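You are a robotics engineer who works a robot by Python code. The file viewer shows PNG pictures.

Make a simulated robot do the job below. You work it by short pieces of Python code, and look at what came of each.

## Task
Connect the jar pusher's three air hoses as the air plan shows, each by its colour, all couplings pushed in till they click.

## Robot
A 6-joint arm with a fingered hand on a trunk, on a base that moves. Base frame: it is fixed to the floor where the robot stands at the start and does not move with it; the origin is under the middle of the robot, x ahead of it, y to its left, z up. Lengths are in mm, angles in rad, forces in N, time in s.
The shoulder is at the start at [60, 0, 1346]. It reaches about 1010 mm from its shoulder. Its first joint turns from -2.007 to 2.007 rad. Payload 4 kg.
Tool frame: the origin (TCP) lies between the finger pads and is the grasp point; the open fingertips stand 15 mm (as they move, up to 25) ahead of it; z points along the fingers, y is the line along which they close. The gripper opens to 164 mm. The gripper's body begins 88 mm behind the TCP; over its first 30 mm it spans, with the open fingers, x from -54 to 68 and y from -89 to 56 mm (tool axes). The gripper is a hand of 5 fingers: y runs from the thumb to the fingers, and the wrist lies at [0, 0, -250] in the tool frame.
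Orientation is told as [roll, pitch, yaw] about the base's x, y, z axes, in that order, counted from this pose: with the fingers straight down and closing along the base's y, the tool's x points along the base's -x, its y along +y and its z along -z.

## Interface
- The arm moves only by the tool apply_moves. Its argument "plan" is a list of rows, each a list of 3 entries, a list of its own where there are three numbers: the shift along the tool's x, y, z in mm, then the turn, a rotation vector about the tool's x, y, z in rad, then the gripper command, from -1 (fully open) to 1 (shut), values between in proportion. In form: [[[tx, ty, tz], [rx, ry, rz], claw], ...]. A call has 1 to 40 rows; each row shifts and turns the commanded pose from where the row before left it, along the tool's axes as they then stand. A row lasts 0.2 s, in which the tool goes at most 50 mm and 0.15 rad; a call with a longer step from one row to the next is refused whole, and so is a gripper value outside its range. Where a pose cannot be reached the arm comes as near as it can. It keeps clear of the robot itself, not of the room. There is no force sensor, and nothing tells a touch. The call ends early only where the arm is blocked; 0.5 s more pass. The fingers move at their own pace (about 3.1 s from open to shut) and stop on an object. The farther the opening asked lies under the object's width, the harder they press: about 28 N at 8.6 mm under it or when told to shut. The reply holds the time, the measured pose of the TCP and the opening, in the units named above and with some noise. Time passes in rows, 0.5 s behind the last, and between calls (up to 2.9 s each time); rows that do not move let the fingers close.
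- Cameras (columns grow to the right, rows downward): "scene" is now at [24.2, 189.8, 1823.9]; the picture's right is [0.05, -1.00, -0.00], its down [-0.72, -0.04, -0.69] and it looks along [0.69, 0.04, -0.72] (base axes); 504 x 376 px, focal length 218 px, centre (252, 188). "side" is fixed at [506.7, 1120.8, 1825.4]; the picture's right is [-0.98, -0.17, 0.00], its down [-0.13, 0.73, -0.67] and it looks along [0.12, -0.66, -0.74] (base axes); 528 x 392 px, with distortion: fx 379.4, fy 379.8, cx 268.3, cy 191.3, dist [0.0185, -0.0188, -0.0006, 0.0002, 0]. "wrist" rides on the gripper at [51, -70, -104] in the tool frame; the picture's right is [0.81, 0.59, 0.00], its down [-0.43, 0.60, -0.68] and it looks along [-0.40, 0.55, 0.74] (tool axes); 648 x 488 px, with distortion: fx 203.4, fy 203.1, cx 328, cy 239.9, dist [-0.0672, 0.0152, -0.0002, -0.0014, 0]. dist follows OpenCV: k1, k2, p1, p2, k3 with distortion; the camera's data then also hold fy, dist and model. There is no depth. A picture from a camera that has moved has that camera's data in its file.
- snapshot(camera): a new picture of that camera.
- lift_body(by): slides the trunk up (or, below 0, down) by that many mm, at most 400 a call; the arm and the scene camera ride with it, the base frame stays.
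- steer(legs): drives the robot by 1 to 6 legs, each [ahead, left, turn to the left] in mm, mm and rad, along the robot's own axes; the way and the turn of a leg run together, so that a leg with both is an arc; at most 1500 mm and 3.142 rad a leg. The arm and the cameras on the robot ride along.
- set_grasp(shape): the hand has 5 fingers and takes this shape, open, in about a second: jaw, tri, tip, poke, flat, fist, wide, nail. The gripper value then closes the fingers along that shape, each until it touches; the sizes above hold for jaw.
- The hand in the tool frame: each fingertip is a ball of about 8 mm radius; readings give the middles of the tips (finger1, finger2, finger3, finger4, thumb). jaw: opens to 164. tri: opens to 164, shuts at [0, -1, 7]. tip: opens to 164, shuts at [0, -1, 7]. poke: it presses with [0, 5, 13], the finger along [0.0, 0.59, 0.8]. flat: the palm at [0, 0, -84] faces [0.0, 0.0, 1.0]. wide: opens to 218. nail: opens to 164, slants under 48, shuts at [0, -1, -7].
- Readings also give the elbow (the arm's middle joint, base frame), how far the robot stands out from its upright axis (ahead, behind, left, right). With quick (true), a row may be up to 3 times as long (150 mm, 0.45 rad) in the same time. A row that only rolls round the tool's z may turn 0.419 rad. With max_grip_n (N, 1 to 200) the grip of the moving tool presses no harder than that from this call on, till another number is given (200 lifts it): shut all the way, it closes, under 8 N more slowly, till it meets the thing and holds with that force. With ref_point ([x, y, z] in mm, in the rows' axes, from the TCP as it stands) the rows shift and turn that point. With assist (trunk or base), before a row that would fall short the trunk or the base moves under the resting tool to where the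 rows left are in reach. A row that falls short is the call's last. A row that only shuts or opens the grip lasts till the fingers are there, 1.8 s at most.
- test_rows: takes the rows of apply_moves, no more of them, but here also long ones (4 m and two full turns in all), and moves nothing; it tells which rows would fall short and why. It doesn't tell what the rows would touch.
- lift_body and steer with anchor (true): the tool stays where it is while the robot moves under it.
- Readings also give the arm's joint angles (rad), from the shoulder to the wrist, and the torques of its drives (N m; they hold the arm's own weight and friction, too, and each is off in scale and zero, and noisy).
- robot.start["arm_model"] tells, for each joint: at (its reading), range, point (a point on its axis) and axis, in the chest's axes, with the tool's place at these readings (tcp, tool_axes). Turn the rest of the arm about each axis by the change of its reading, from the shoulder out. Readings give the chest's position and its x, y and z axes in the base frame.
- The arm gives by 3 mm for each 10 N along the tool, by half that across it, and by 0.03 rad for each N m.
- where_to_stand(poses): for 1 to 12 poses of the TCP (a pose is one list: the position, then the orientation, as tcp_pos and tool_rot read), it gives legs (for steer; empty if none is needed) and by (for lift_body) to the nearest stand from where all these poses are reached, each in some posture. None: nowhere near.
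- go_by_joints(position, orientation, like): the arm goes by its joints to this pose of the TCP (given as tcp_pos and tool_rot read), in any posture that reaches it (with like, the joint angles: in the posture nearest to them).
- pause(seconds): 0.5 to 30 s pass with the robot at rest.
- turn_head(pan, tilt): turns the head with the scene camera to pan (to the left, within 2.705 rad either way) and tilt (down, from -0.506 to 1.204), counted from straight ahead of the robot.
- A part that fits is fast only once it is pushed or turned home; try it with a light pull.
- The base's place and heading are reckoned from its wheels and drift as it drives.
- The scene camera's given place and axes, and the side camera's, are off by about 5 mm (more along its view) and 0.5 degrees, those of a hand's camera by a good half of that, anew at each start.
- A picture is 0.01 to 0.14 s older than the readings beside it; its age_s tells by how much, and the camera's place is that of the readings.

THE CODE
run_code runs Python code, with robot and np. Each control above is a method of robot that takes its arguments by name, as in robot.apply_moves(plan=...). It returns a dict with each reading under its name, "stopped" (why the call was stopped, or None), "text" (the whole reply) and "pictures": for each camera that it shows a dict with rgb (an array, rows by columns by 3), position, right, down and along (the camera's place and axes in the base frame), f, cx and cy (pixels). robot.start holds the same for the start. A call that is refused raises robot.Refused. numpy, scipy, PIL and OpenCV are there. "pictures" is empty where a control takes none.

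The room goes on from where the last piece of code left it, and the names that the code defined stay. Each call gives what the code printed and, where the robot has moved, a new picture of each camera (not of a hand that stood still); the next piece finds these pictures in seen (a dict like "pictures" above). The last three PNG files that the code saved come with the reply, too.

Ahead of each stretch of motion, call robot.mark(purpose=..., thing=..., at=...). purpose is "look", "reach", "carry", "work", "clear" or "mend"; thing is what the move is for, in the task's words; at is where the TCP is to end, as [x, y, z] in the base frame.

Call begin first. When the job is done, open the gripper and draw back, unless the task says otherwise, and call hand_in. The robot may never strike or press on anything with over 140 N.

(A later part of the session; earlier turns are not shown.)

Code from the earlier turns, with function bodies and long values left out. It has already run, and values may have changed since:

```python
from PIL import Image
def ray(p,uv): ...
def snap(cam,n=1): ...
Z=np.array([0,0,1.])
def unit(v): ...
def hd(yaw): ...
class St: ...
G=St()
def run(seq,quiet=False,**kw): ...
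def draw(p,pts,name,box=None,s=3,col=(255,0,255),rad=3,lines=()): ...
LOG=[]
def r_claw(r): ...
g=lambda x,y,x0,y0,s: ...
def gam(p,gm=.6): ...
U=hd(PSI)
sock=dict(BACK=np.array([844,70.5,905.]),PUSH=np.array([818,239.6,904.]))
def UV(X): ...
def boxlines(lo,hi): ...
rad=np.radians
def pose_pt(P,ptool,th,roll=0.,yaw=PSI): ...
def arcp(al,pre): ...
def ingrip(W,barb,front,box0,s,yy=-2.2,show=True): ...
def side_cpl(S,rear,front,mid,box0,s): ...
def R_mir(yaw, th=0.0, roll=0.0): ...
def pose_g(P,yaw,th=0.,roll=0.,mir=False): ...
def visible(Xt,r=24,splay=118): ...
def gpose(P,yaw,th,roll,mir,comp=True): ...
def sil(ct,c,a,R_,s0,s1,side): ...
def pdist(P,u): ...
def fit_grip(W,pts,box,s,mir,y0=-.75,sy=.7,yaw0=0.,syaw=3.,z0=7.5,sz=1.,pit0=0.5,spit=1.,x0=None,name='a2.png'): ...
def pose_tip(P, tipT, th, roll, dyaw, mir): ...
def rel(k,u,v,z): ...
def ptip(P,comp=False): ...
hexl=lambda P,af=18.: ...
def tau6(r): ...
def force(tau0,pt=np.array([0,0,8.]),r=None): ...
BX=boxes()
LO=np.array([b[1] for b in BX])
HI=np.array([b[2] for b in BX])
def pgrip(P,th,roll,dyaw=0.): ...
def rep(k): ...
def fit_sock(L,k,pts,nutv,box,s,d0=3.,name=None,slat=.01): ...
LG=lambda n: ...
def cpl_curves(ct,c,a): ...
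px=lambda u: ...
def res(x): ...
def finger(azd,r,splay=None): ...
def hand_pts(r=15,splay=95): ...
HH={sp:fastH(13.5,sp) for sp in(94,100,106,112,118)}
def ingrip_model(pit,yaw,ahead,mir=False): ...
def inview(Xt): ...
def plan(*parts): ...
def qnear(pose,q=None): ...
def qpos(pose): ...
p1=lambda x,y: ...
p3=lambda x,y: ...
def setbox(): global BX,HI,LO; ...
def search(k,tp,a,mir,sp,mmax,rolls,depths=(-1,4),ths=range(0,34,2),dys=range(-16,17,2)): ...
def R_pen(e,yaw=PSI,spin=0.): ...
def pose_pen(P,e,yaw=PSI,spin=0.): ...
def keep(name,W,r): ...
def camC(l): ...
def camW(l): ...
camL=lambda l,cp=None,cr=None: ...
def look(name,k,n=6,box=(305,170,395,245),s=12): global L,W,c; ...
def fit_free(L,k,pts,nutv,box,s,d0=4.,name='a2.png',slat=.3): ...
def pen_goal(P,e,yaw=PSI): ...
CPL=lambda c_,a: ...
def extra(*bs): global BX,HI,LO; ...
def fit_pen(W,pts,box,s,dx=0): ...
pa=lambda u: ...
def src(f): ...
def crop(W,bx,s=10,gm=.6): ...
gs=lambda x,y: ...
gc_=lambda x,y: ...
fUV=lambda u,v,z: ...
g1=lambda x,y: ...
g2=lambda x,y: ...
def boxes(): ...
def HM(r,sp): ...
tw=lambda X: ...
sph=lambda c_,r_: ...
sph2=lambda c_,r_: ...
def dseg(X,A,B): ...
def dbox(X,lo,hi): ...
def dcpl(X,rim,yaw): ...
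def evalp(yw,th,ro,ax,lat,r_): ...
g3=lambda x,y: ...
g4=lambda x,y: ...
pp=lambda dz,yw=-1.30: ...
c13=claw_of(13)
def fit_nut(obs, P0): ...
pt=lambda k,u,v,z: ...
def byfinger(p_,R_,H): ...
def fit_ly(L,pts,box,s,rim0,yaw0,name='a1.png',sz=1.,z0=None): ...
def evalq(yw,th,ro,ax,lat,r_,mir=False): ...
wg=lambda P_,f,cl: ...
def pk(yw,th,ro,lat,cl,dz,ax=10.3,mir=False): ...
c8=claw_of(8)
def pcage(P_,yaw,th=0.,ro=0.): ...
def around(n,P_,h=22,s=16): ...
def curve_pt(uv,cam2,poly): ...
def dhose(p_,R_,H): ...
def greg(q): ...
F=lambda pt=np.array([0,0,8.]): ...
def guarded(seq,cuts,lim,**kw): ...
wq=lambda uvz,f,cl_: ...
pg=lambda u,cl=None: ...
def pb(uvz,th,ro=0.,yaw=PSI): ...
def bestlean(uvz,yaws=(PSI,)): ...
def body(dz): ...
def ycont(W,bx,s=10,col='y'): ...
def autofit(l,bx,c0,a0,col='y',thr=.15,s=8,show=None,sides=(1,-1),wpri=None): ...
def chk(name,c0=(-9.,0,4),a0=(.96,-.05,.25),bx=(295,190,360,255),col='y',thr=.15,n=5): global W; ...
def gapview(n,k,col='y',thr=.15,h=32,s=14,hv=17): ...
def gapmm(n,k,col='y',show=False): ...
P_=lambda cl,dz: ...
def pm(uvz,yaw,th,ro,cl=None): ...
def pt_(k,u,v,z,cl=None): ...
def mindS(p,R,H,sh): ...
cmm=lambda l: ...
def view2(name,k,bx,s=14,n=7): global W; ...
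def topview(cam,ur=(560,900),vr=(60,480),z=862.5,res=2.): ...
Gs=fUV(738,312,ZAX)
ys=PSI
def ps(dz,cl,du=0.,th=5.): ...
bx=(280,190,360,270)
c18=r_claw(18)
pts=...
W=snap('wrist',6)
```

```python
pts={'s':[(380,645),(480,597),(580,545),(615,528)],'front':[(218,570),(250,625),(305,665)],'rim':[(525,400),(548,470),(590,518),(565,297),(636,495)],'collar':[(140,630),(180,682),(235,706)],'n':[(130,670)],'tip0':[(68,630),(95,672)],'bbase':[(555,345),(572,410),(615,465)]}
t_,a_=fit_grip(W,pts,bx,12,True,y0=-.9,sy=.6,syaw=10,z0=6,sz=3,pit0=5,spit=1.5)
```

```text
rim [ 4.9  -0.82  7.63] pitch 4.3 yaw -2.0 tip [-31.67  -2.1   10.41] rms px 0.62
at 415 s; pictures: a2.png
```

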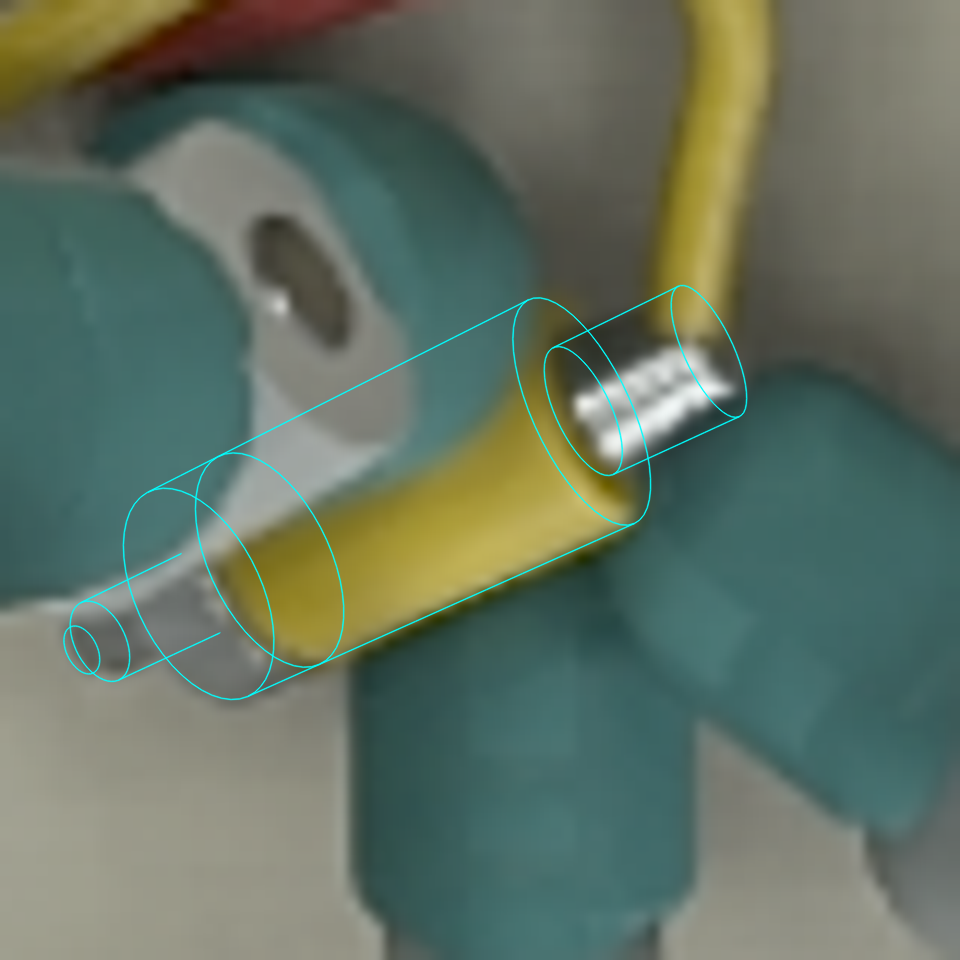

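```python
run([ps(-5,c8,-2.5),ps(-1,c8,-3.5),ps(3.5,c8,-7),ps(7,c8,-11),ps(8,c8,-13)],max_grip_n=10)
W=snap('wrist',1); W=snap('wrist',6); keep('y4k',W,G.r); print(F())
Image.fromarray(np.hstack([crop(LG('y4j')['W'],(280,200,346,266),12,.7),crop(W,(280,200,346,266),12,.7)])).save('a2.png')
Image.fromarray(crop(W,bx,12,.7)).save('a1.png')
```

```text
t 416.7 p [667.6 425.2 885.3] err [2.  1.5 2. ] rot err mrad [-2.8 -1.2 -0.3] open 15.4
 tips [[89.2, -28.5, 4.6], [7.0, 12.3, 4.4], [-8.0, 11.4, 5.8], [-88.6, -28.6, 4.9], [-0.1, -12.9, 4.5]]
 q [-0.681, 0.482, 0.0, 2.227, -0.136, 0.358, -0.925] tau [0.33, -18.37, 1.07, -3.96, 0.04, -0.1, -0.25]
[-1.1  -0.13  1.47]
at 417 s; pictures: scene, wrist, side, a2.png, a1.png
```

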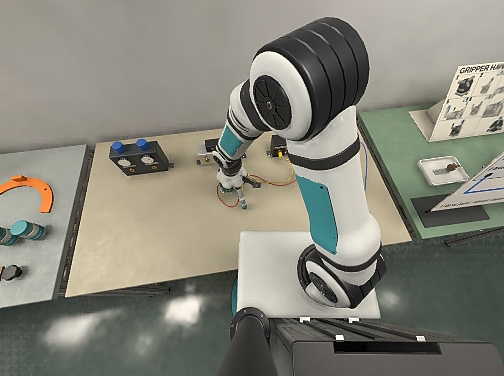

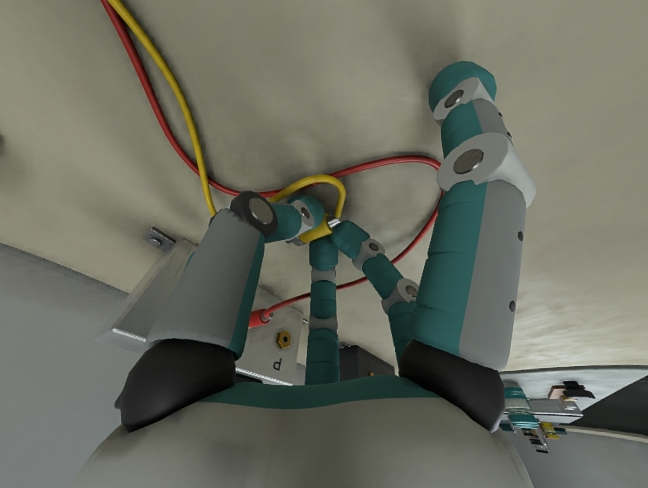

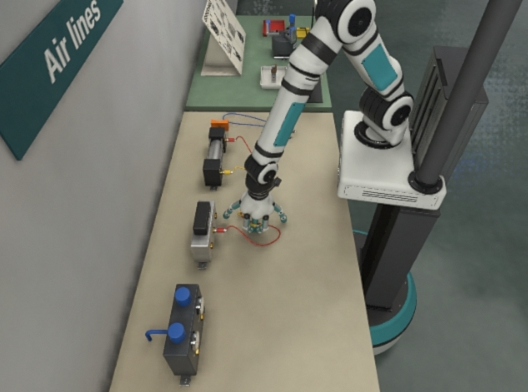

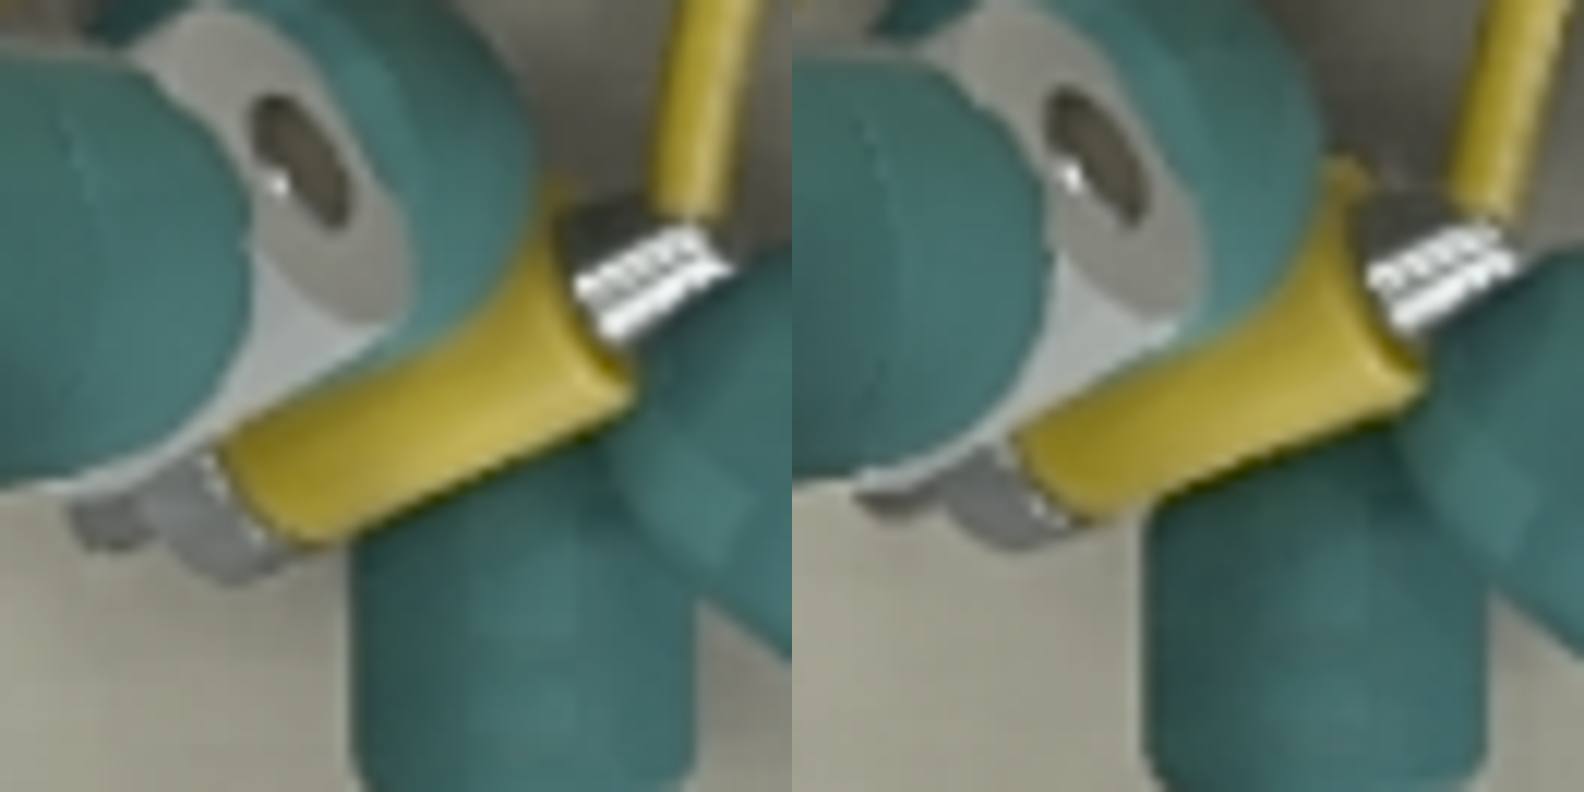

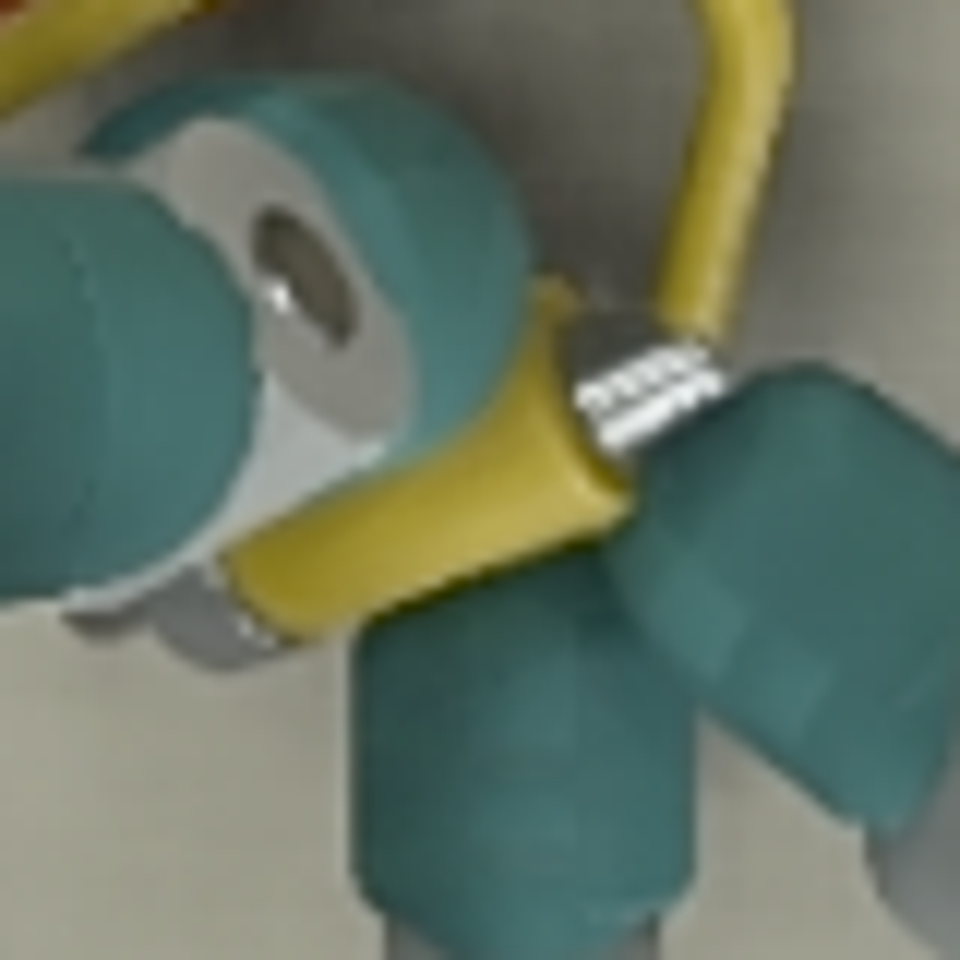

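```python
run([ps(4.5,c8,-14),ps(1.2,c8,-14.5),ps(0,c18,-14.5),ps(-1.5,c18,-13.5),ps(-3.2,c18,-12),ps(-4.5,c18,-11.5)],max_grip_n=10)
W=snap('wrist',1); W=snap('wrist',6); keep('y4l',W,G.r); print(F())
Image.fromarray(crop(W,bx,12,.7)).save('a1.png')
```

```text
t 418.2 p [669.4 427.  875.4] err [2.3 3.  4.6] rot err mrad [-9.5  8.9 -0.7] open 19.0
 tips [[92.4, -30.3, 3.3], [8.8, 13.3, 6.2], [-9.0, 12.8, 5.9], [-91.5, -29.6, 4.6], [0.1, -15.5, 5.6]]
 q [-0.677, 0.517, 0.0, 2.204, -0.124, 0.36, -0.939] tau [-0.09, -14.57, 0.65, -1.3, 0.08, -0.05, -0.25]
[-1.04  0.47 -9.69]
at 418 s; pictures: scene, wrist, side, a1.png
```

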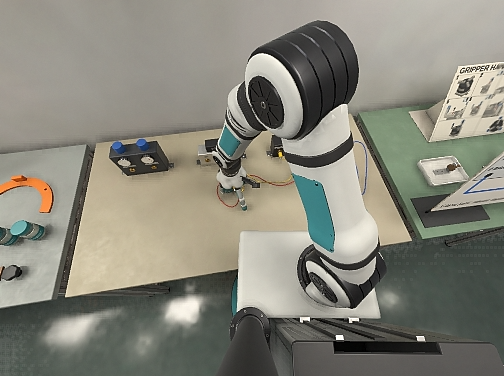

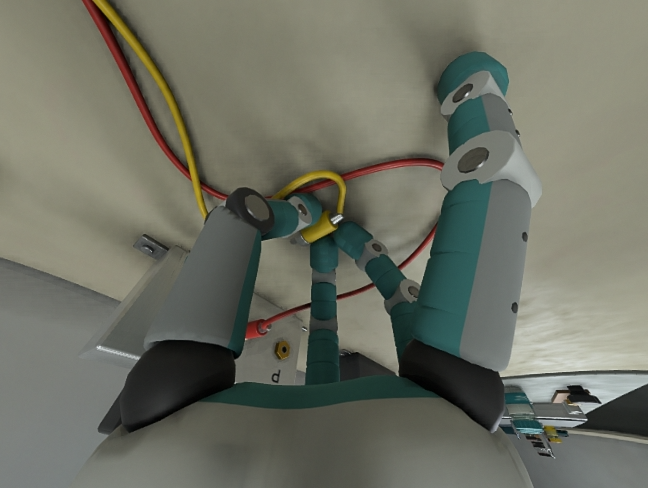

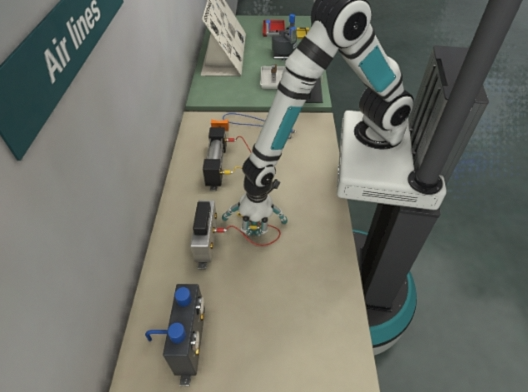

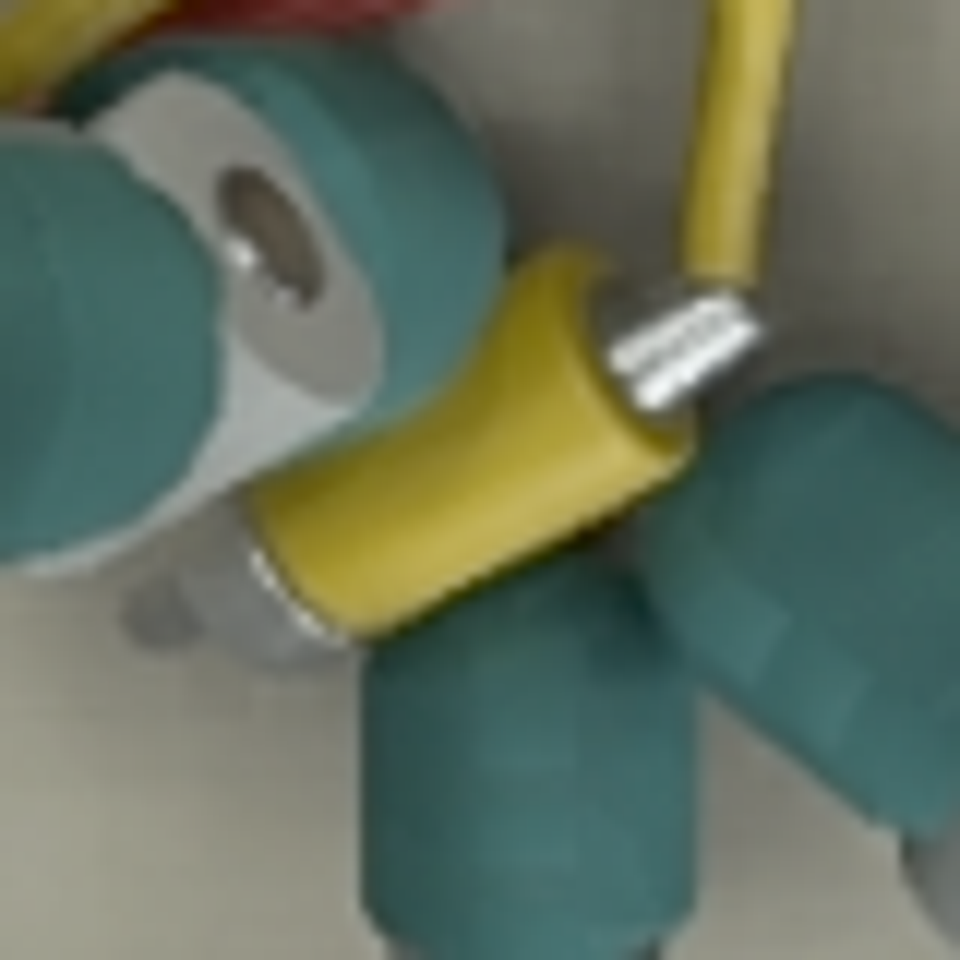

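```python
c22=r_claw(22)
run([ps(-2.5,c22,-11.5),ps(-1.5,c22,-11.5),ps(-1.5,c22,-11.5),ps(-3,c22,-11.5),ps(-4.5,c22,-11.5)],max_grip_n=12)
W=snap('wrist',1); W=snap('wrist',6); keep('y4m',W,G.r); print(F())
Image.fromarray(crop(W,bx,12,.7)).save('a1.png')
```

```text
t 419.7 p [667.2 425.7 875.3] err [0.1 1.7 4.5] rot err mrad [-3.2 -5.3 -2.4] open 28.3
 tips [[112.2, -36.2, -11.9], [11.5, 17.0, 5.5], [-13.3, 17.4, 7.1], [-112.2, -35.6, -11.0], [0.5, -22.1, 6.2]]
 q [-0.679, 0.511, 0.0, 2.218, -0.141, 0.337, -0.922] tau [0.29, -15.4, 0.64, -2.89, 0.09, -0.03, -0.26]
[-0.76  0.12 -5.76]
at 420 s; pictures: scene, wrist, side, a1.png
```

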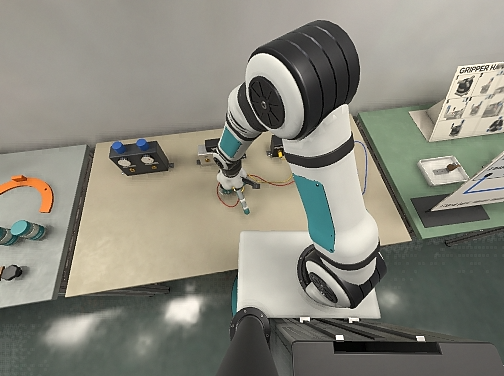

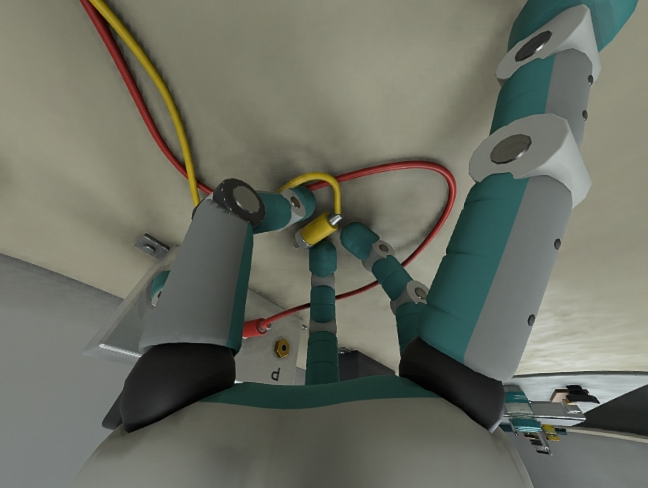

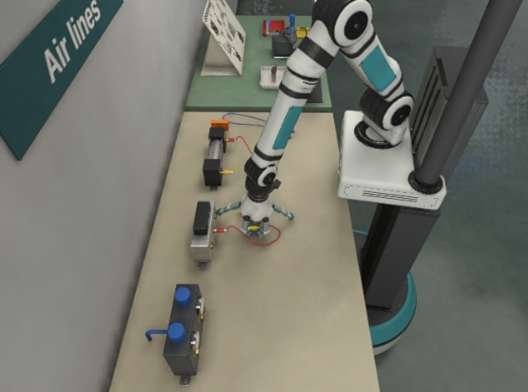

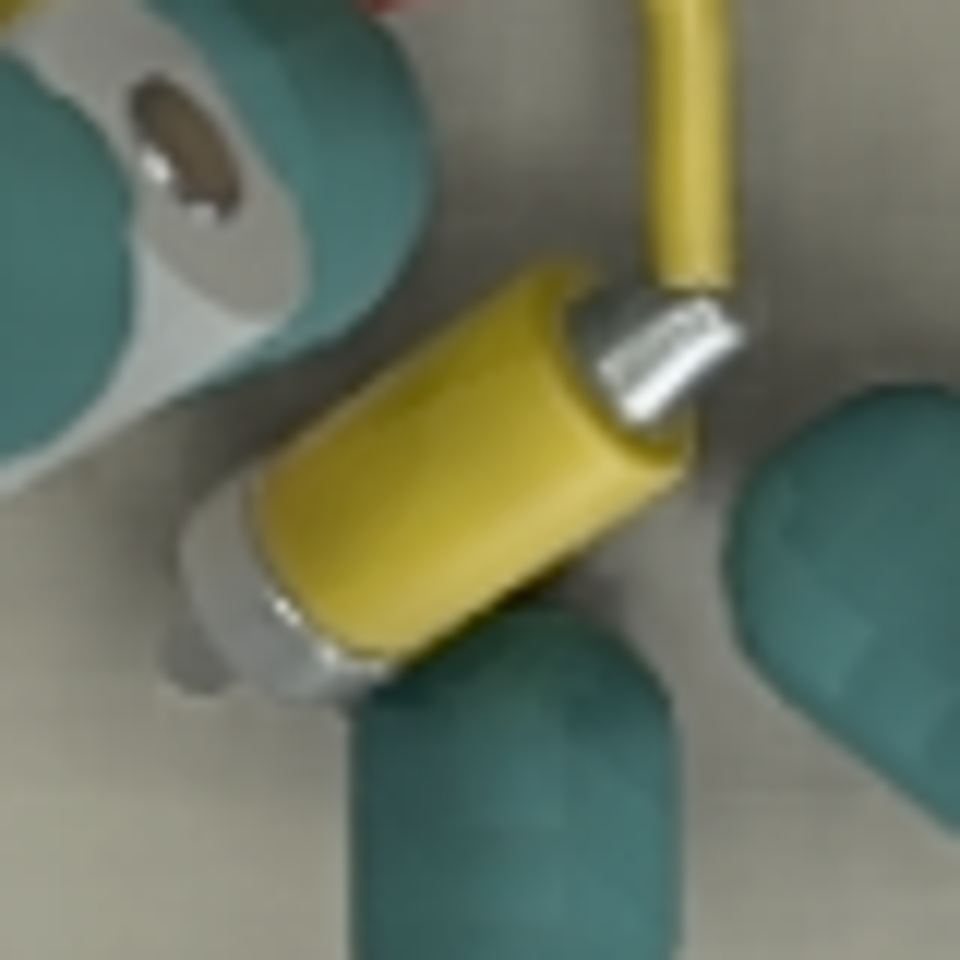

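```python
pts={'s':[(300,432),(400,358),(510,277),(440,632),(550,558),(660,485)],'front':[(252,490),(265,560),(310,625),(365,657)],'rim':[(535,320),(555,390),(600,450),(645,475),(565,260),(692,445)],'collar':[(180,550),(205,630),(262,688),(310,702)],'n':[(225,688)],'tip0':[(162,660),(192,695)],'bbase':[(568,325),(590,390),(640,430)]}
t_,a_=fit_grip(W,pts,bx,12,True,sy=6,syaw=15,z0=7.8,sz=1.,pit0=5,spit=1.); rimx=(t_-36.7*a_)[0]
du=-11.5+float(np.clip(9.3-rimx,0,3)); print(du)
```

```text
rim [ 8.33 -2.85  6.76] pitch 4.9 yaw 7.5 tip [-27.92   1.97   9.89] rms px 0.32
-10.527405658955399
at 420 s; pictures: a2.png
```

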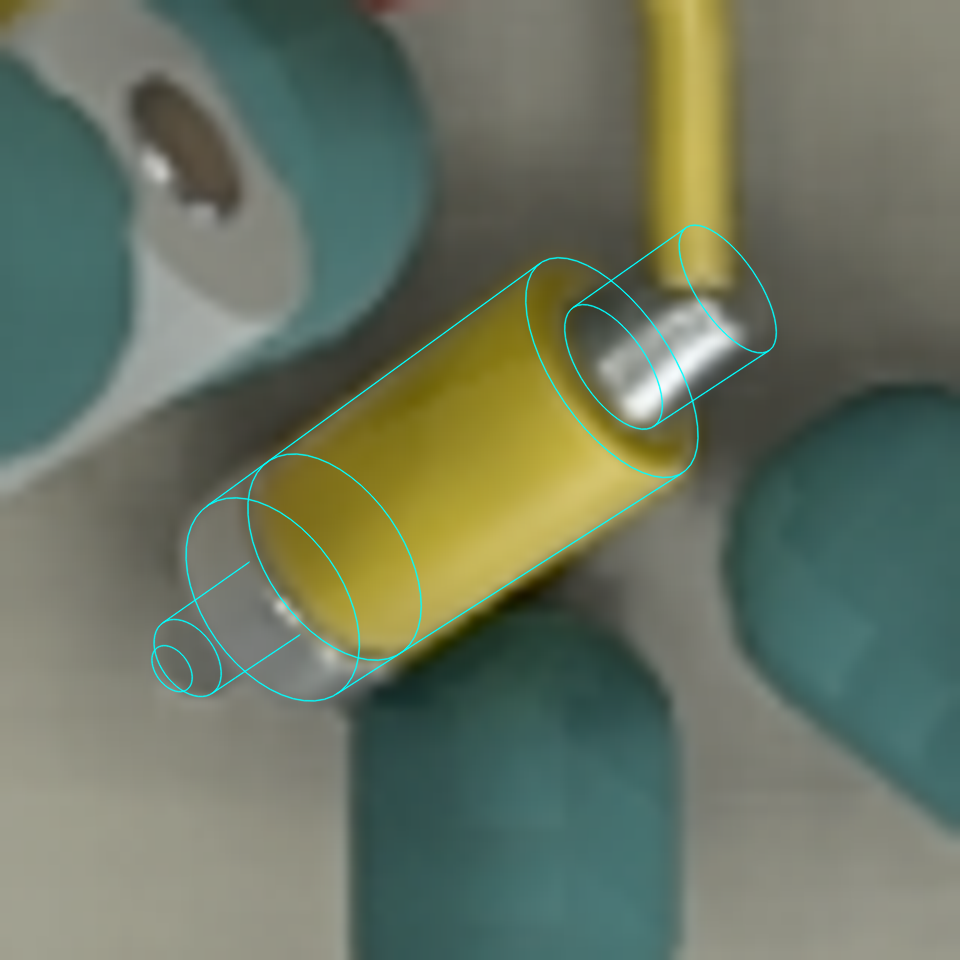

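```python
def ps2(dz,cl,du,dy): return (*pose_g(Gs+dz*Z+du*hd(ys),ys+rad(dy),rad(5),0,True),cl)
run([ps2(-5.5,r_claw(19),-10.5,3),ps2(-6.8,c8,-10.3,3),ps2(-7.3,c8,-10.3,3),ps2(-7.2,c8,-10.3,3),ps2(-4,c8,-10.3,3),ps2(1,c8,-10.3,3),ps2(7,c8,-10,2),ps2(11,c8,-9,1)],max_grip_n=14)
W=snap('wrist',1); W=snap('wrist',6); keep('y4n',W,G.r); print(F())
Image.fromarray(crop(W,bx,12,.7)).save('a1.png')
```

```text
t 421.8 p [671.1 426.8 888.6] err [1.6 2.5 2.3] rot err mrad [-4.5  2.5  4.2] open 25.0
 tips [[88.9, -28.6, 5.2], [8.6, 10.8, 2.9], [-8.0, 10.5, 2.6], [-88.9, -29.2, 5.8], [-0.3, -13.6, 3.3]]
 q [-0.675, 0.482, 0.0, 2.213, -0.119, 0.377, -0.967] tau [0.61, -18.07, 0.94, -3.84, -0.06, -0.26, -0.25]
[ 0.02 -0.49 -0.64]
at 422 s; pictures: scene, wrist, side, a1.png
```

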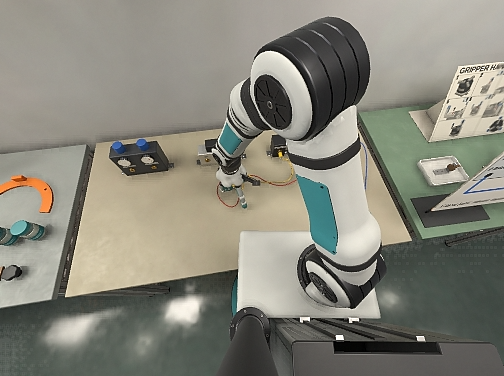

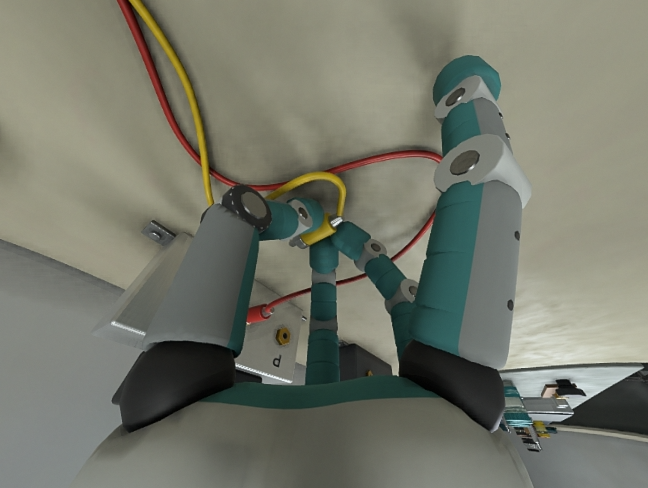

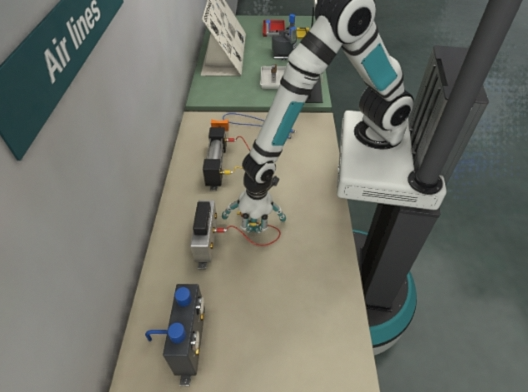

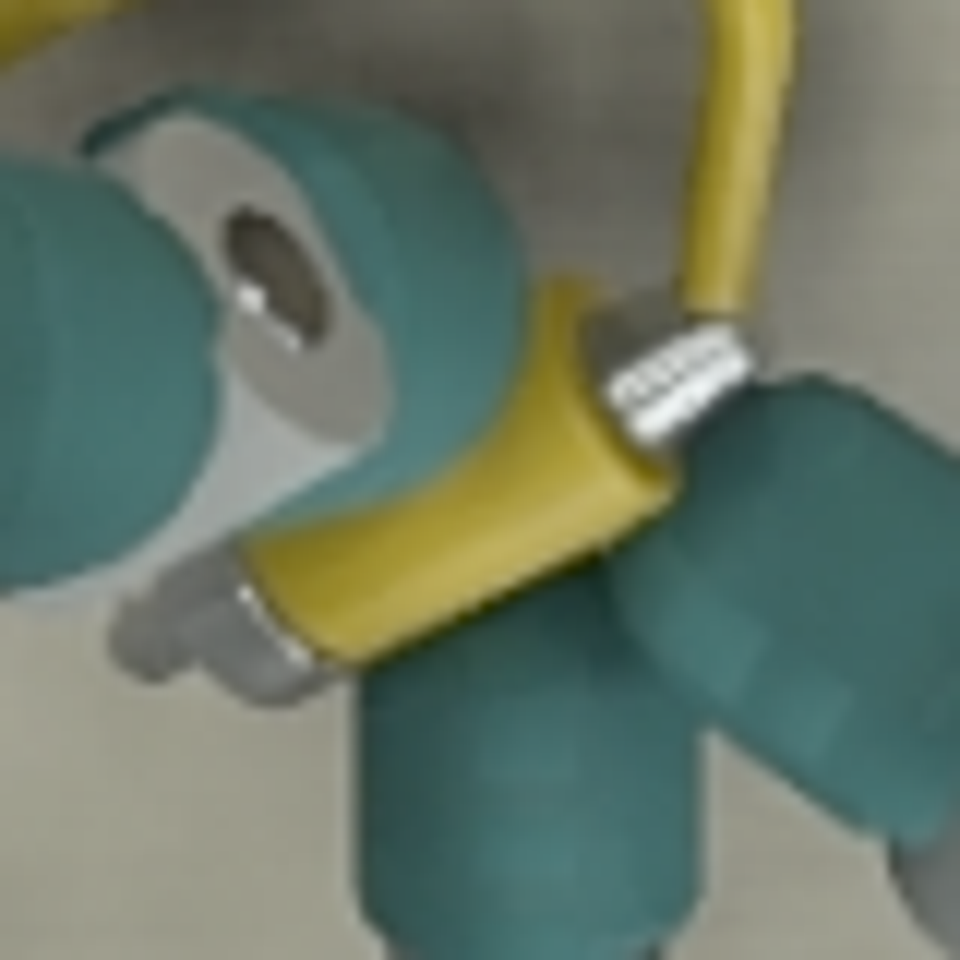

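```python
pts={'s':[(400,642),(500,588),(600,533),(655,505)],'front':[(243,548),(275,612),(335,665)],'rim':[(548,330),(560,400),(595,465),(640,500),(575,278),(680,470)],'collar':[(165,590),(200,660),(240,697),(280,706)],'n':[(175,677)],'tip0':[(108,640),(140,680)],'bbase':[(582,335),(600,400),(650,450)]}
tipT,aT=fit_grip(W,pts,bx,12,True,y0=-1.5,sy=.6,syaw=6,z0=6,sz=3,pit0=6,spit=3.)
print(G.r['text'][:900])
for n in ('y1m','y1n','y1o'):
    c_,a_,im=autofit(LG(n),(295,195,355,255),np.array([-10.,0,4]),unit(np.array([.96,-.05,.22]))); print(n,c_,np.degrees(np.arctan2(a_[2],a_[0])),np.degrees(np.arcsin(a_[1])),LG(n)['tips'][[1,2,4]].tolist())
```

```text
rim [ 7.54 -1.5   6.69] pitch 3.6 yaw 0.6 tip [-29.08  -1.09   8.97] rms px 0.41
time_s: 421.8
tcp_pos: [671.1, 426.8, 888.6]
tool_rot: [-0.004, -0.084, 0.181]
opening: 25.0
shape: tri
fingertips: [[88.9, -28.6, 5.2], [8.6, 10.8, 2.9], [-8.0, 10.5, 2.6], [-88.9, -29.2, 5.8], [-0.3, -13.6, 3.3]]
joint angles: [-0.675, 0.482, 0.0, 2.213, -0.119, 0.377, -0.967]
joint torques: [0.61, -18.07, 0.94, -3.84, -0.06, -0.26, -0.25]
elbow: [483.0, 291.4, 1488.2]
joints allow a turn about the tool's z of: [4.014, -1.92]
trunk travel left (down, up): [-718.0, 272.0]
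robot x, y, heading: [268.5, 165.3, -0.003]
stands out: [504.0, 344.0, 319.0, 319.0]
chest position: [271.4, 169.8, 1190.7]
chest axes: [[1.0, -0.0019, -0.001], [0.0019, 1.0, -0.0019], [0.001, 0.0019, 1.0]]
head pan, tilt: [-0.002, 1.1]
y1m [-8.16 -1.21  3.29] 11.290721904853093 -5.093130184510187 [[6.5, 11.5, 4.2], [-8.3, 12.4, 3.6], [-0.2, -13.5, 3.8]]
y1n [-9.1   0.33  4.94] 17.99379685046079 -3.305964619398427 [[7.0, 11.5, 5.4], [-8.0, 13.2, 4.5], [0.1, -13.7, 4.7]]
y1o [-8.76 -0.16  4.56] 15.65680118995953 -3.753538902892929 [[7.0, 11.5, 5.4], [-8.3, 12.0, 5.8], [0.1, -13.7, 4.7]]
at 422 s; pictures: a2.png
```

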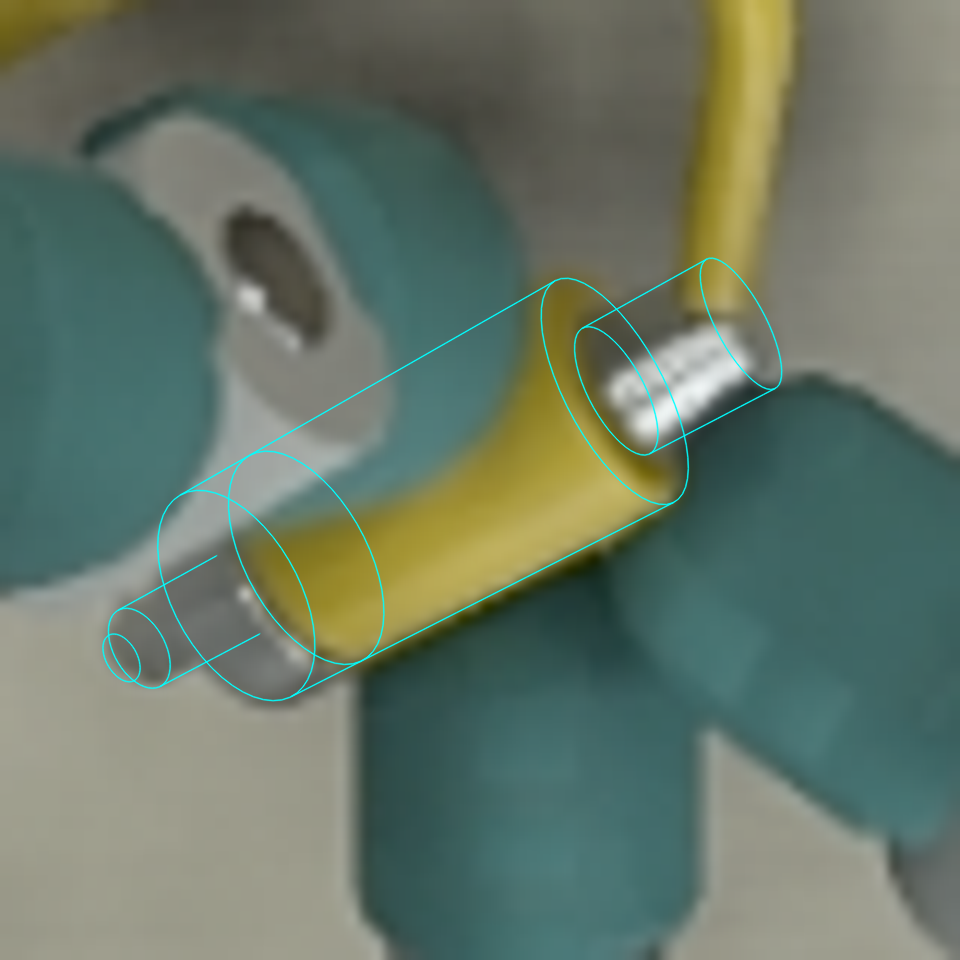

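```python
o,d=ray(camL(LG('y4f')),g(465,708,255,195,14)); sock['B']=o+162.3*d; print(UV(sock['B']))
sh=sock['B']-sock['B0']; print(UV(sh))
def boxlines(nm,sh):
    b=[b for b in BX if b[0]==nm][0]; lo,hi=np.array(b[1],float),np.array(b[2],float); L_=[]
    for ax in range(3):
        o1,o2=[i for i in range(3) if i!=ax]
        for a in (0,1):
            for c in (0,1):
                p=lo.copy(); p[o1]=(lo,hi)[a][o1]; p[o2]=(lo,hi)[c][o2]; q=p.copy(); q[ax]=hi[ax]
                L_.append(np.array([fUV(*(p+(q-p)*t))+sh for t in np.linspace(0,1,12)]))
    return L_
draw(gam(camL(LG('y4e')),.6),[],'a1.png',(0,40,240,340),4,lines=boxlines('valve',sh)+boxlines('sol',sh),col=(0,255,255))
draw(gam(camL(LG('y4n')),.6),[],'a2.png',(80,200,330,400),5,lines=boxlines('valve',sh)+boxlines('sol',sh),col=(0,255,255))
for ro in (-20,-28,-36,-44,-52):
    row=[]
    for th,dy in ((2.5,2),(2.5,4),(4,3),(4,5)):
        R_=pose_tip(sock['B'],tipT,rad(th),rad(ro),rad(dy),True)[1]
        m=min(mindS(*pose_tip(sock['B']+d_*U,tipT,rad(th),rad(ro),rad(dy),True),HH[94],sh) for d_ in (-3,0,5.5))
        row.append('%.1f %s (%.1f,%.1f)'%(m[0],m[1],*np.degrees(UV(R_@aT)[1:])))
    print(ro,' | '.join(row))
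```

```text
[843.63 295.44 902.39]
[ 0.85 -1.3  -0.19]
-20 -5.6 f4/valve (-0.9,-1.5) | -4.1 f4/valve (-2.8,-2.2) | -4.5 f4/valve (-2.4,-0.4) | -2.7 f4/valve (-4.2,-1.1)
-28 -6.3 f4/valve (-0.7,-1.6) | -5.1 f4/valve (-2.5,-2.5) | -5.2 f4/valve (-2.3,-0.7) | -3.5 f4/valve (-4.0,-1.7)
-36 -6.9 f4/valve (-0.5,-1.7) | -6.6 f4/valve (-2.1,-2.8) | -6.4 f4/valve (-2.2,-1.0) | -5.0 f4/valve (-3.8,-2.2)
-44 -7.7 f4/valve (-0.2,-1.7) | -8.0 f4/valve (-1.7,-3.1) | -7.7 f4/valve (-2.0,-1.3) | -7.1 f4/valve (-3.4,-2.7)
-52 -8.4 f4/valve (0.0,-1.7) | -8.7 f4/valve (-1.2,-3.3) | -8.4 f4/valve (-1.8,-1.6) | -8.8 f4/valve (-3.0,-3.2)
at 422 s; pictures: a1.png, a2.png
```

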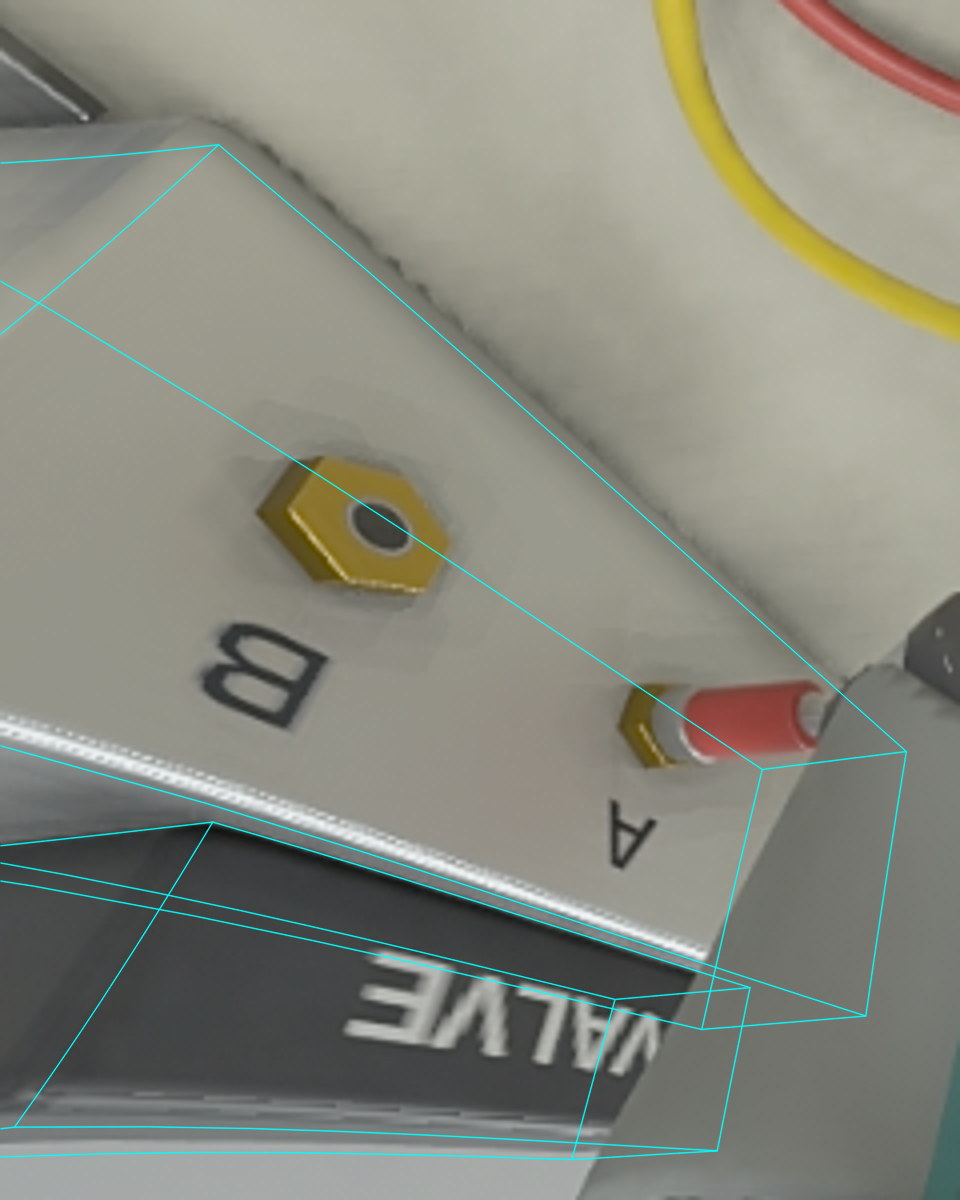

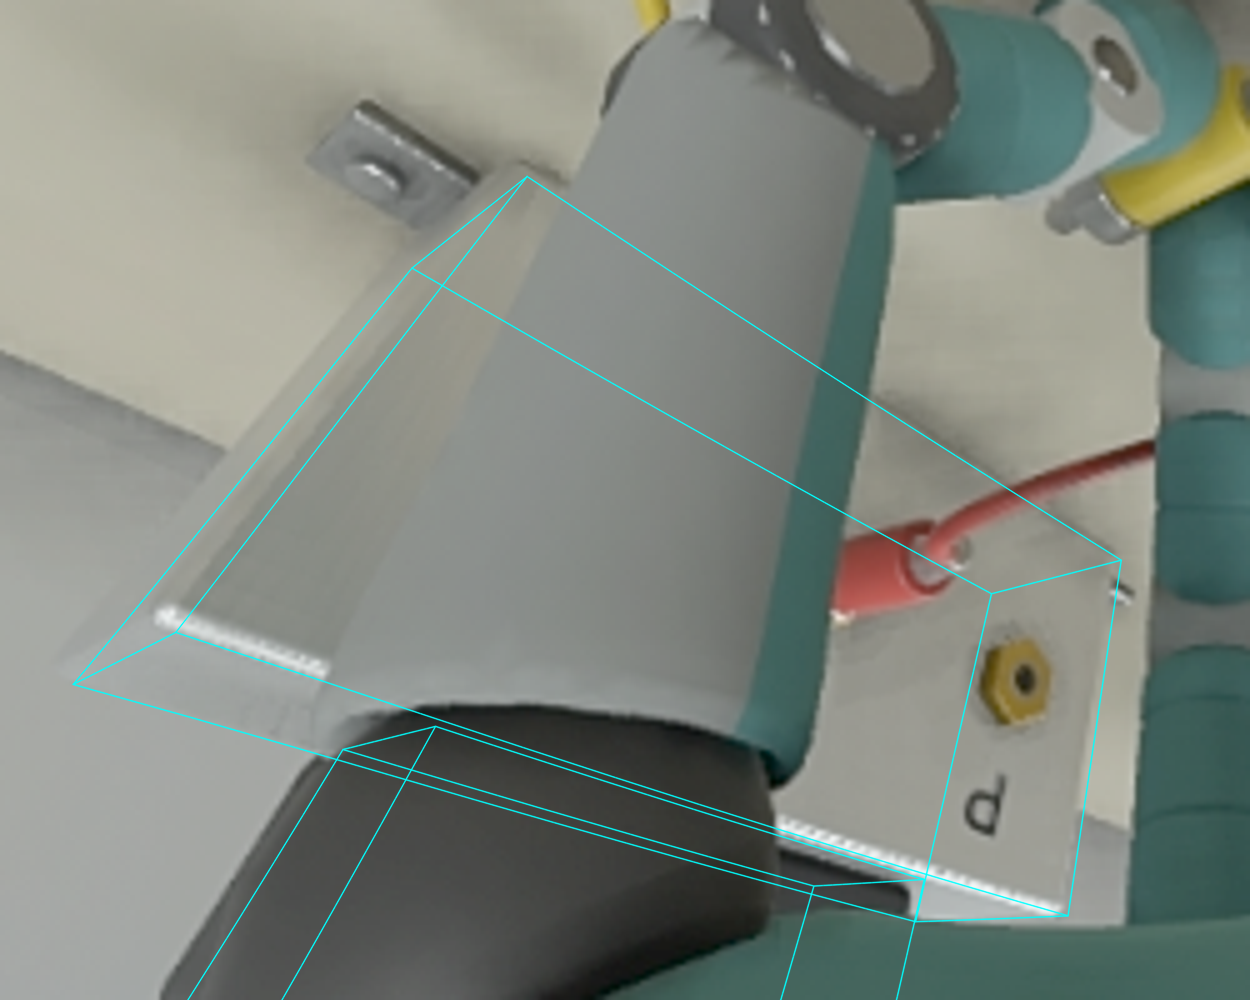

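```python
for ro in (10,0,-8,-14,-20,-28):
    row=[]
    for th,dy in ((3.5,4),(3.5,6),(3.5,8),(5,6),(5,8)):
        R_=pose_tip(sock['B'],tipT,rad(th),rad(ro),rad(dy),True)[1]
        m=min(mindS(*pose_tip(sock['B']+d_*U,tipT,rad(th),rad(ro),rad(dy),True),HH[94],sh) for d_ in (-3,0,5.5))
        row.append('%.1f %s (%.1f,%.1f)'%(m[0],m[1],*np.degrees(UV(R_@aT)[1:])))
    print(ro,' | '.join(row))
H=HH[94]; 
for p,r_,n in zip(*H):
    if n=='f4': print(np.round(p,1),r_)
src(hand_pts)
```

```text
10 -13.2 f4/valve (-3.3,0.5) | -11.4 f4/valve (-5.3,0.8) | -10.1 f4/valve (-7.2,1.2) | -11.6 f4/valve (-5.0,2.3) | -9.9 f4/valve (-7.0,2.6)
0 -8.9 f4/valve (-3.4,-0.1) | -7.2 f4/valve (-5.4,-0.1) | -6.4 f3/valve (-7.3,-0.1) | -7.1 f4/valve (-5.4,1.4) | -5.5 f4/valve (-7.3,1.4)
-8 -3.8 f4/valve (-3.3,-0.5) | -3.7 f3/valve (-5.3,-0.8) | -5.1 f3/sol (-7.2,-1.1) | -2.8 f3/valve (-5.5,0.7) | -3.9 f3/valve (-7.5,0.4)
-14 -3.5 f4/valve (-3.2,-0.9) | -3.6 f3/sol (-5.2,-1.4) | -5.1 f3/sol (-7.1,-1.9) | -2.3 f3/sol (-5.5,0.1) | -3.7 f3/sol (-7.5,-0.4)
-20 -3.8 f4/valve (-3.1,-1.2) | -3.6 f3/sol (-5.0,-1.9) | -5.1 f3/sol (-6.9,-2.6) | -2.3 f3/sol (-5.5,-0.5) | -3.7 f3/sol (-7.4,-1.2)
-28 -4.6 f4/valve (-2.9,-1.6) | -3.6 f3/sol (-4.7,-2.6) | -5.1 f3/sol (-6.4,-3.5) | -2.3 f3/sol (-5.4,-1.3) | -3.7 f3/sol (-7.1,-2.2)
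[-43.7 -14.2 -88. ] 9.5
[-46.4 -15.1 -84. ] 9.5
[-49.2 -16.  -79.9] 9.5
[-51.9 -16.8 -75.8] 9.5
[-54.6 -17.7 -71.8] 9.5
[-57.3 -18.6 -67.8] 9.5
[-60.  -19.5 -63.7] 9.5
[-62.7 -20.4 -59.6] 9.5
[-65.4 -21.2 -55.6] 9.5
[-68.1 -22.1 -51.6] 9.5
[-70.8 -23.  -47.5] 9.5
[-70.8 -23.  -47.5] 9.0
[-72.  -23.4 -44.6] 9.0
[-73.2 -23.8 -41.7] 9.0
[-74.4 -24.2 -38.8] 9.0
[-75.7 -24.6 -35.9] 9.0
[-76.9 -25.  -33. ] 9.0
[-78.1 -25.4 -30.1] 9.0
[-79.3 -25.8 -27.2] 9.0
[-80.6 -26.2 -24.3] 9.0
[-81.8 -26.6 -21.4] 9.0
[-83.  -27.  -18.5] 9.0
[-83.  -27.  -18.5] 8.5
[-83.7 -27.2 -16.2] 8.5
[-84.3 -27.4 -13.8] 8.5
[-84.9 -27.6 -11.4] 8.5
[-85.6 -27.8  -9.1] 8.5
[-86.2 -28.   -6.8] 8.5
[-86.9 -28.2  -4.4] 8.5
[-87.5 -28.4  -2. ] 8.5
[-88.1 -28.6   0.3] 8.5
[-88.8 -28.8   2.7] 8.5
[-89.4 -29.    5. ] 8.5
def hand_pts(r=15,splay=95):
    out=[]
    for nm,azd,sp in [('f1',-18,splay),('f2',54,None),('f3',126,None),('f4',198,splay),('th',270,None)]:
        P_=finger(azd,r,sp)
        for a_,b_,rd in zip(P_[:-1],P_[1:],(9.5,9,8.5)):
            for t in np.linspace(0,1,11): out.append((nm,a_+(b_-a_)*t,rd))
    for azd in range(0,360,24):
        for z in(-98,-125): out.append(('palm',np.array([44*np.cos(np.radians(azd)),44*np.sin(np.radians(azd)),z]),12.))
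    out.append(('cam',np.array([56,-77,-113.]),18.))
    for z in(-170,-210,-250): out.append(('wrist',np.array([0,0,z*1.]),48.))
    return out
at 422 s; pictures: none, as the robot has not moved
```

```python
Ha=HM(13,94); Hb=HM(18,94); idx=np.arange(len(Ha[1]))
Pk=Ha[0].copy()
for f in range(5):
    for j in range(33):
        w=1. if j<11 else max(0,1-(j-11)/22.*1.0); i=f*33+j; Pk[i]=Ha[0][i]*(1-w)+Hb[0][i]*w
Hc=(Pk,Ha[1],Ha[2])
def byf(p,R,H,sh=np.zeros(3)):
    X=UV(p-sh+H[0]@R.T)[:,None]; q=np.maximum(LO-X,X-HI); d=np.linalg.norm(np.maximum(q,0),axis=2)+np.minimum(q.max(2),0)-H[1][:,None]
    nm=np.array(H[2]); return {f:d[nm==f].min() for f in ('f1','f2','f3','f4','th')}
for ro in (-16,-24,-32):
  for th in (7,9,11):
    row=[]
    for dy in (2,4,6):
        R_=pose_tip(sock['B'],tipT,rad(th),rad(ro),rad(dy),True)[1]
        ms=[byf(*pose_tip(sock['B']+d_*U,tipT,rad(th),rad(ro),rad(dy),True),Hc,sh) for d_ in (-3,0,5)]
        row.append('f1 %.1f f3 %.1f f4 %.1f (%.1f,%.1f)'%(*[min(m[f] for m in ms) for f in ('f1','f3','f4')],*np.degrees(UV(R_@aT)[1:])))
    print(ro,th,' | '.join(row))
l=LG('y4g'); print('first try',byf(l['pc'],l['Rc'],Ha,sh))
```

```text
-16 7 f1 16.7 f3 0.8 f4 -4.4 (-2.3,2.9) | f1 17.8 f3 -0.4 f4 -2.6 (-4.2,2.4) | f1 18.9 f3 -1.9 f4 -0.7 (-6.1,1.8)
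-16 9 f1 12.7 f3 1.9 f4 -4.0 (-2.8,4.8) | f1 13.8 f3 0.8 f4 -2.1 (-4.7,4.3) | f1 14.8 f3 -0.2 f4 -0.2 (-6.6,3.7)
-16 11 f1 8.8 f3 3.0 f4 -3.4 (-3.4,6.7) | f1 9.8 f3 1.9 f4 -1.5 (-5.3,6.2) | f1 10.8 f3 0.8 f4 0.4 (-7.2,5.6)
-24 7 f1 14.1 f3 1.1 f4 -4.4 (-2.6,2.6) | f1 15.7 f3 -0.4 f4 -2.7 (-4.5,1.8) | f1 17.4 f3 -1.9 f4 -0.9 (-6.3,0.9)
-24 9 f1 10.3 f3 2.6 f4 -3.7 (-3.5,4.4) | f1 11.9 f3 1.4 f4 -1.9 (-5.3,3.6) | f1 13.5 f3 -0.1 f4 -0.1 (-7.1,2.7)
-24 11 f1 6.6 f3 3.6 f4 -2.9 (-4.3,6.2) | f1 8.1 f3 2.6 f4 -1.1 (-6.1,5.4) | f1 9.7 f3 1.6 f4 0.7 (-7.9,4.5)
-32 7 f1 11.9 f3 1.1 f4 -5.0 (-3.0,2.2) | f1 14.0 f3 -0.4 f4 -3.4 (-4.7,1.1) | f1 16.2 f3 -1.9 f4 -1.8 (-6.3,0.0)
-32 9 f1 8.4 f3 2.9 f4 -4.0 (-4.0,3.9) | f1 10.5 f3 1.4 f4 -2.4 (-5.7,2.8) | f1 12.6 f3 -0.1 f4 -0.8 (-7.4,1.7)
-32 11 f1 4.9 f3 4.0 f4 -3.0 (-5.1,5.6) | f1 6.9 f3 3.0 f4 -1.3 (-6.8,4.5) | f1 9.1 f3 1.7 f4 0.3 (-8.4,3.4)
first try {'f1': np.float64(11.80058649493617), 'f2': np.float64(30.215961775588084), 'f3': np.float64(7.656204967635254), 'f4': np.float64(3.259051016115066), 'th': np.float64(23.70822532673185)}
at 422 s; pictures: none, as the robot has not moved
```

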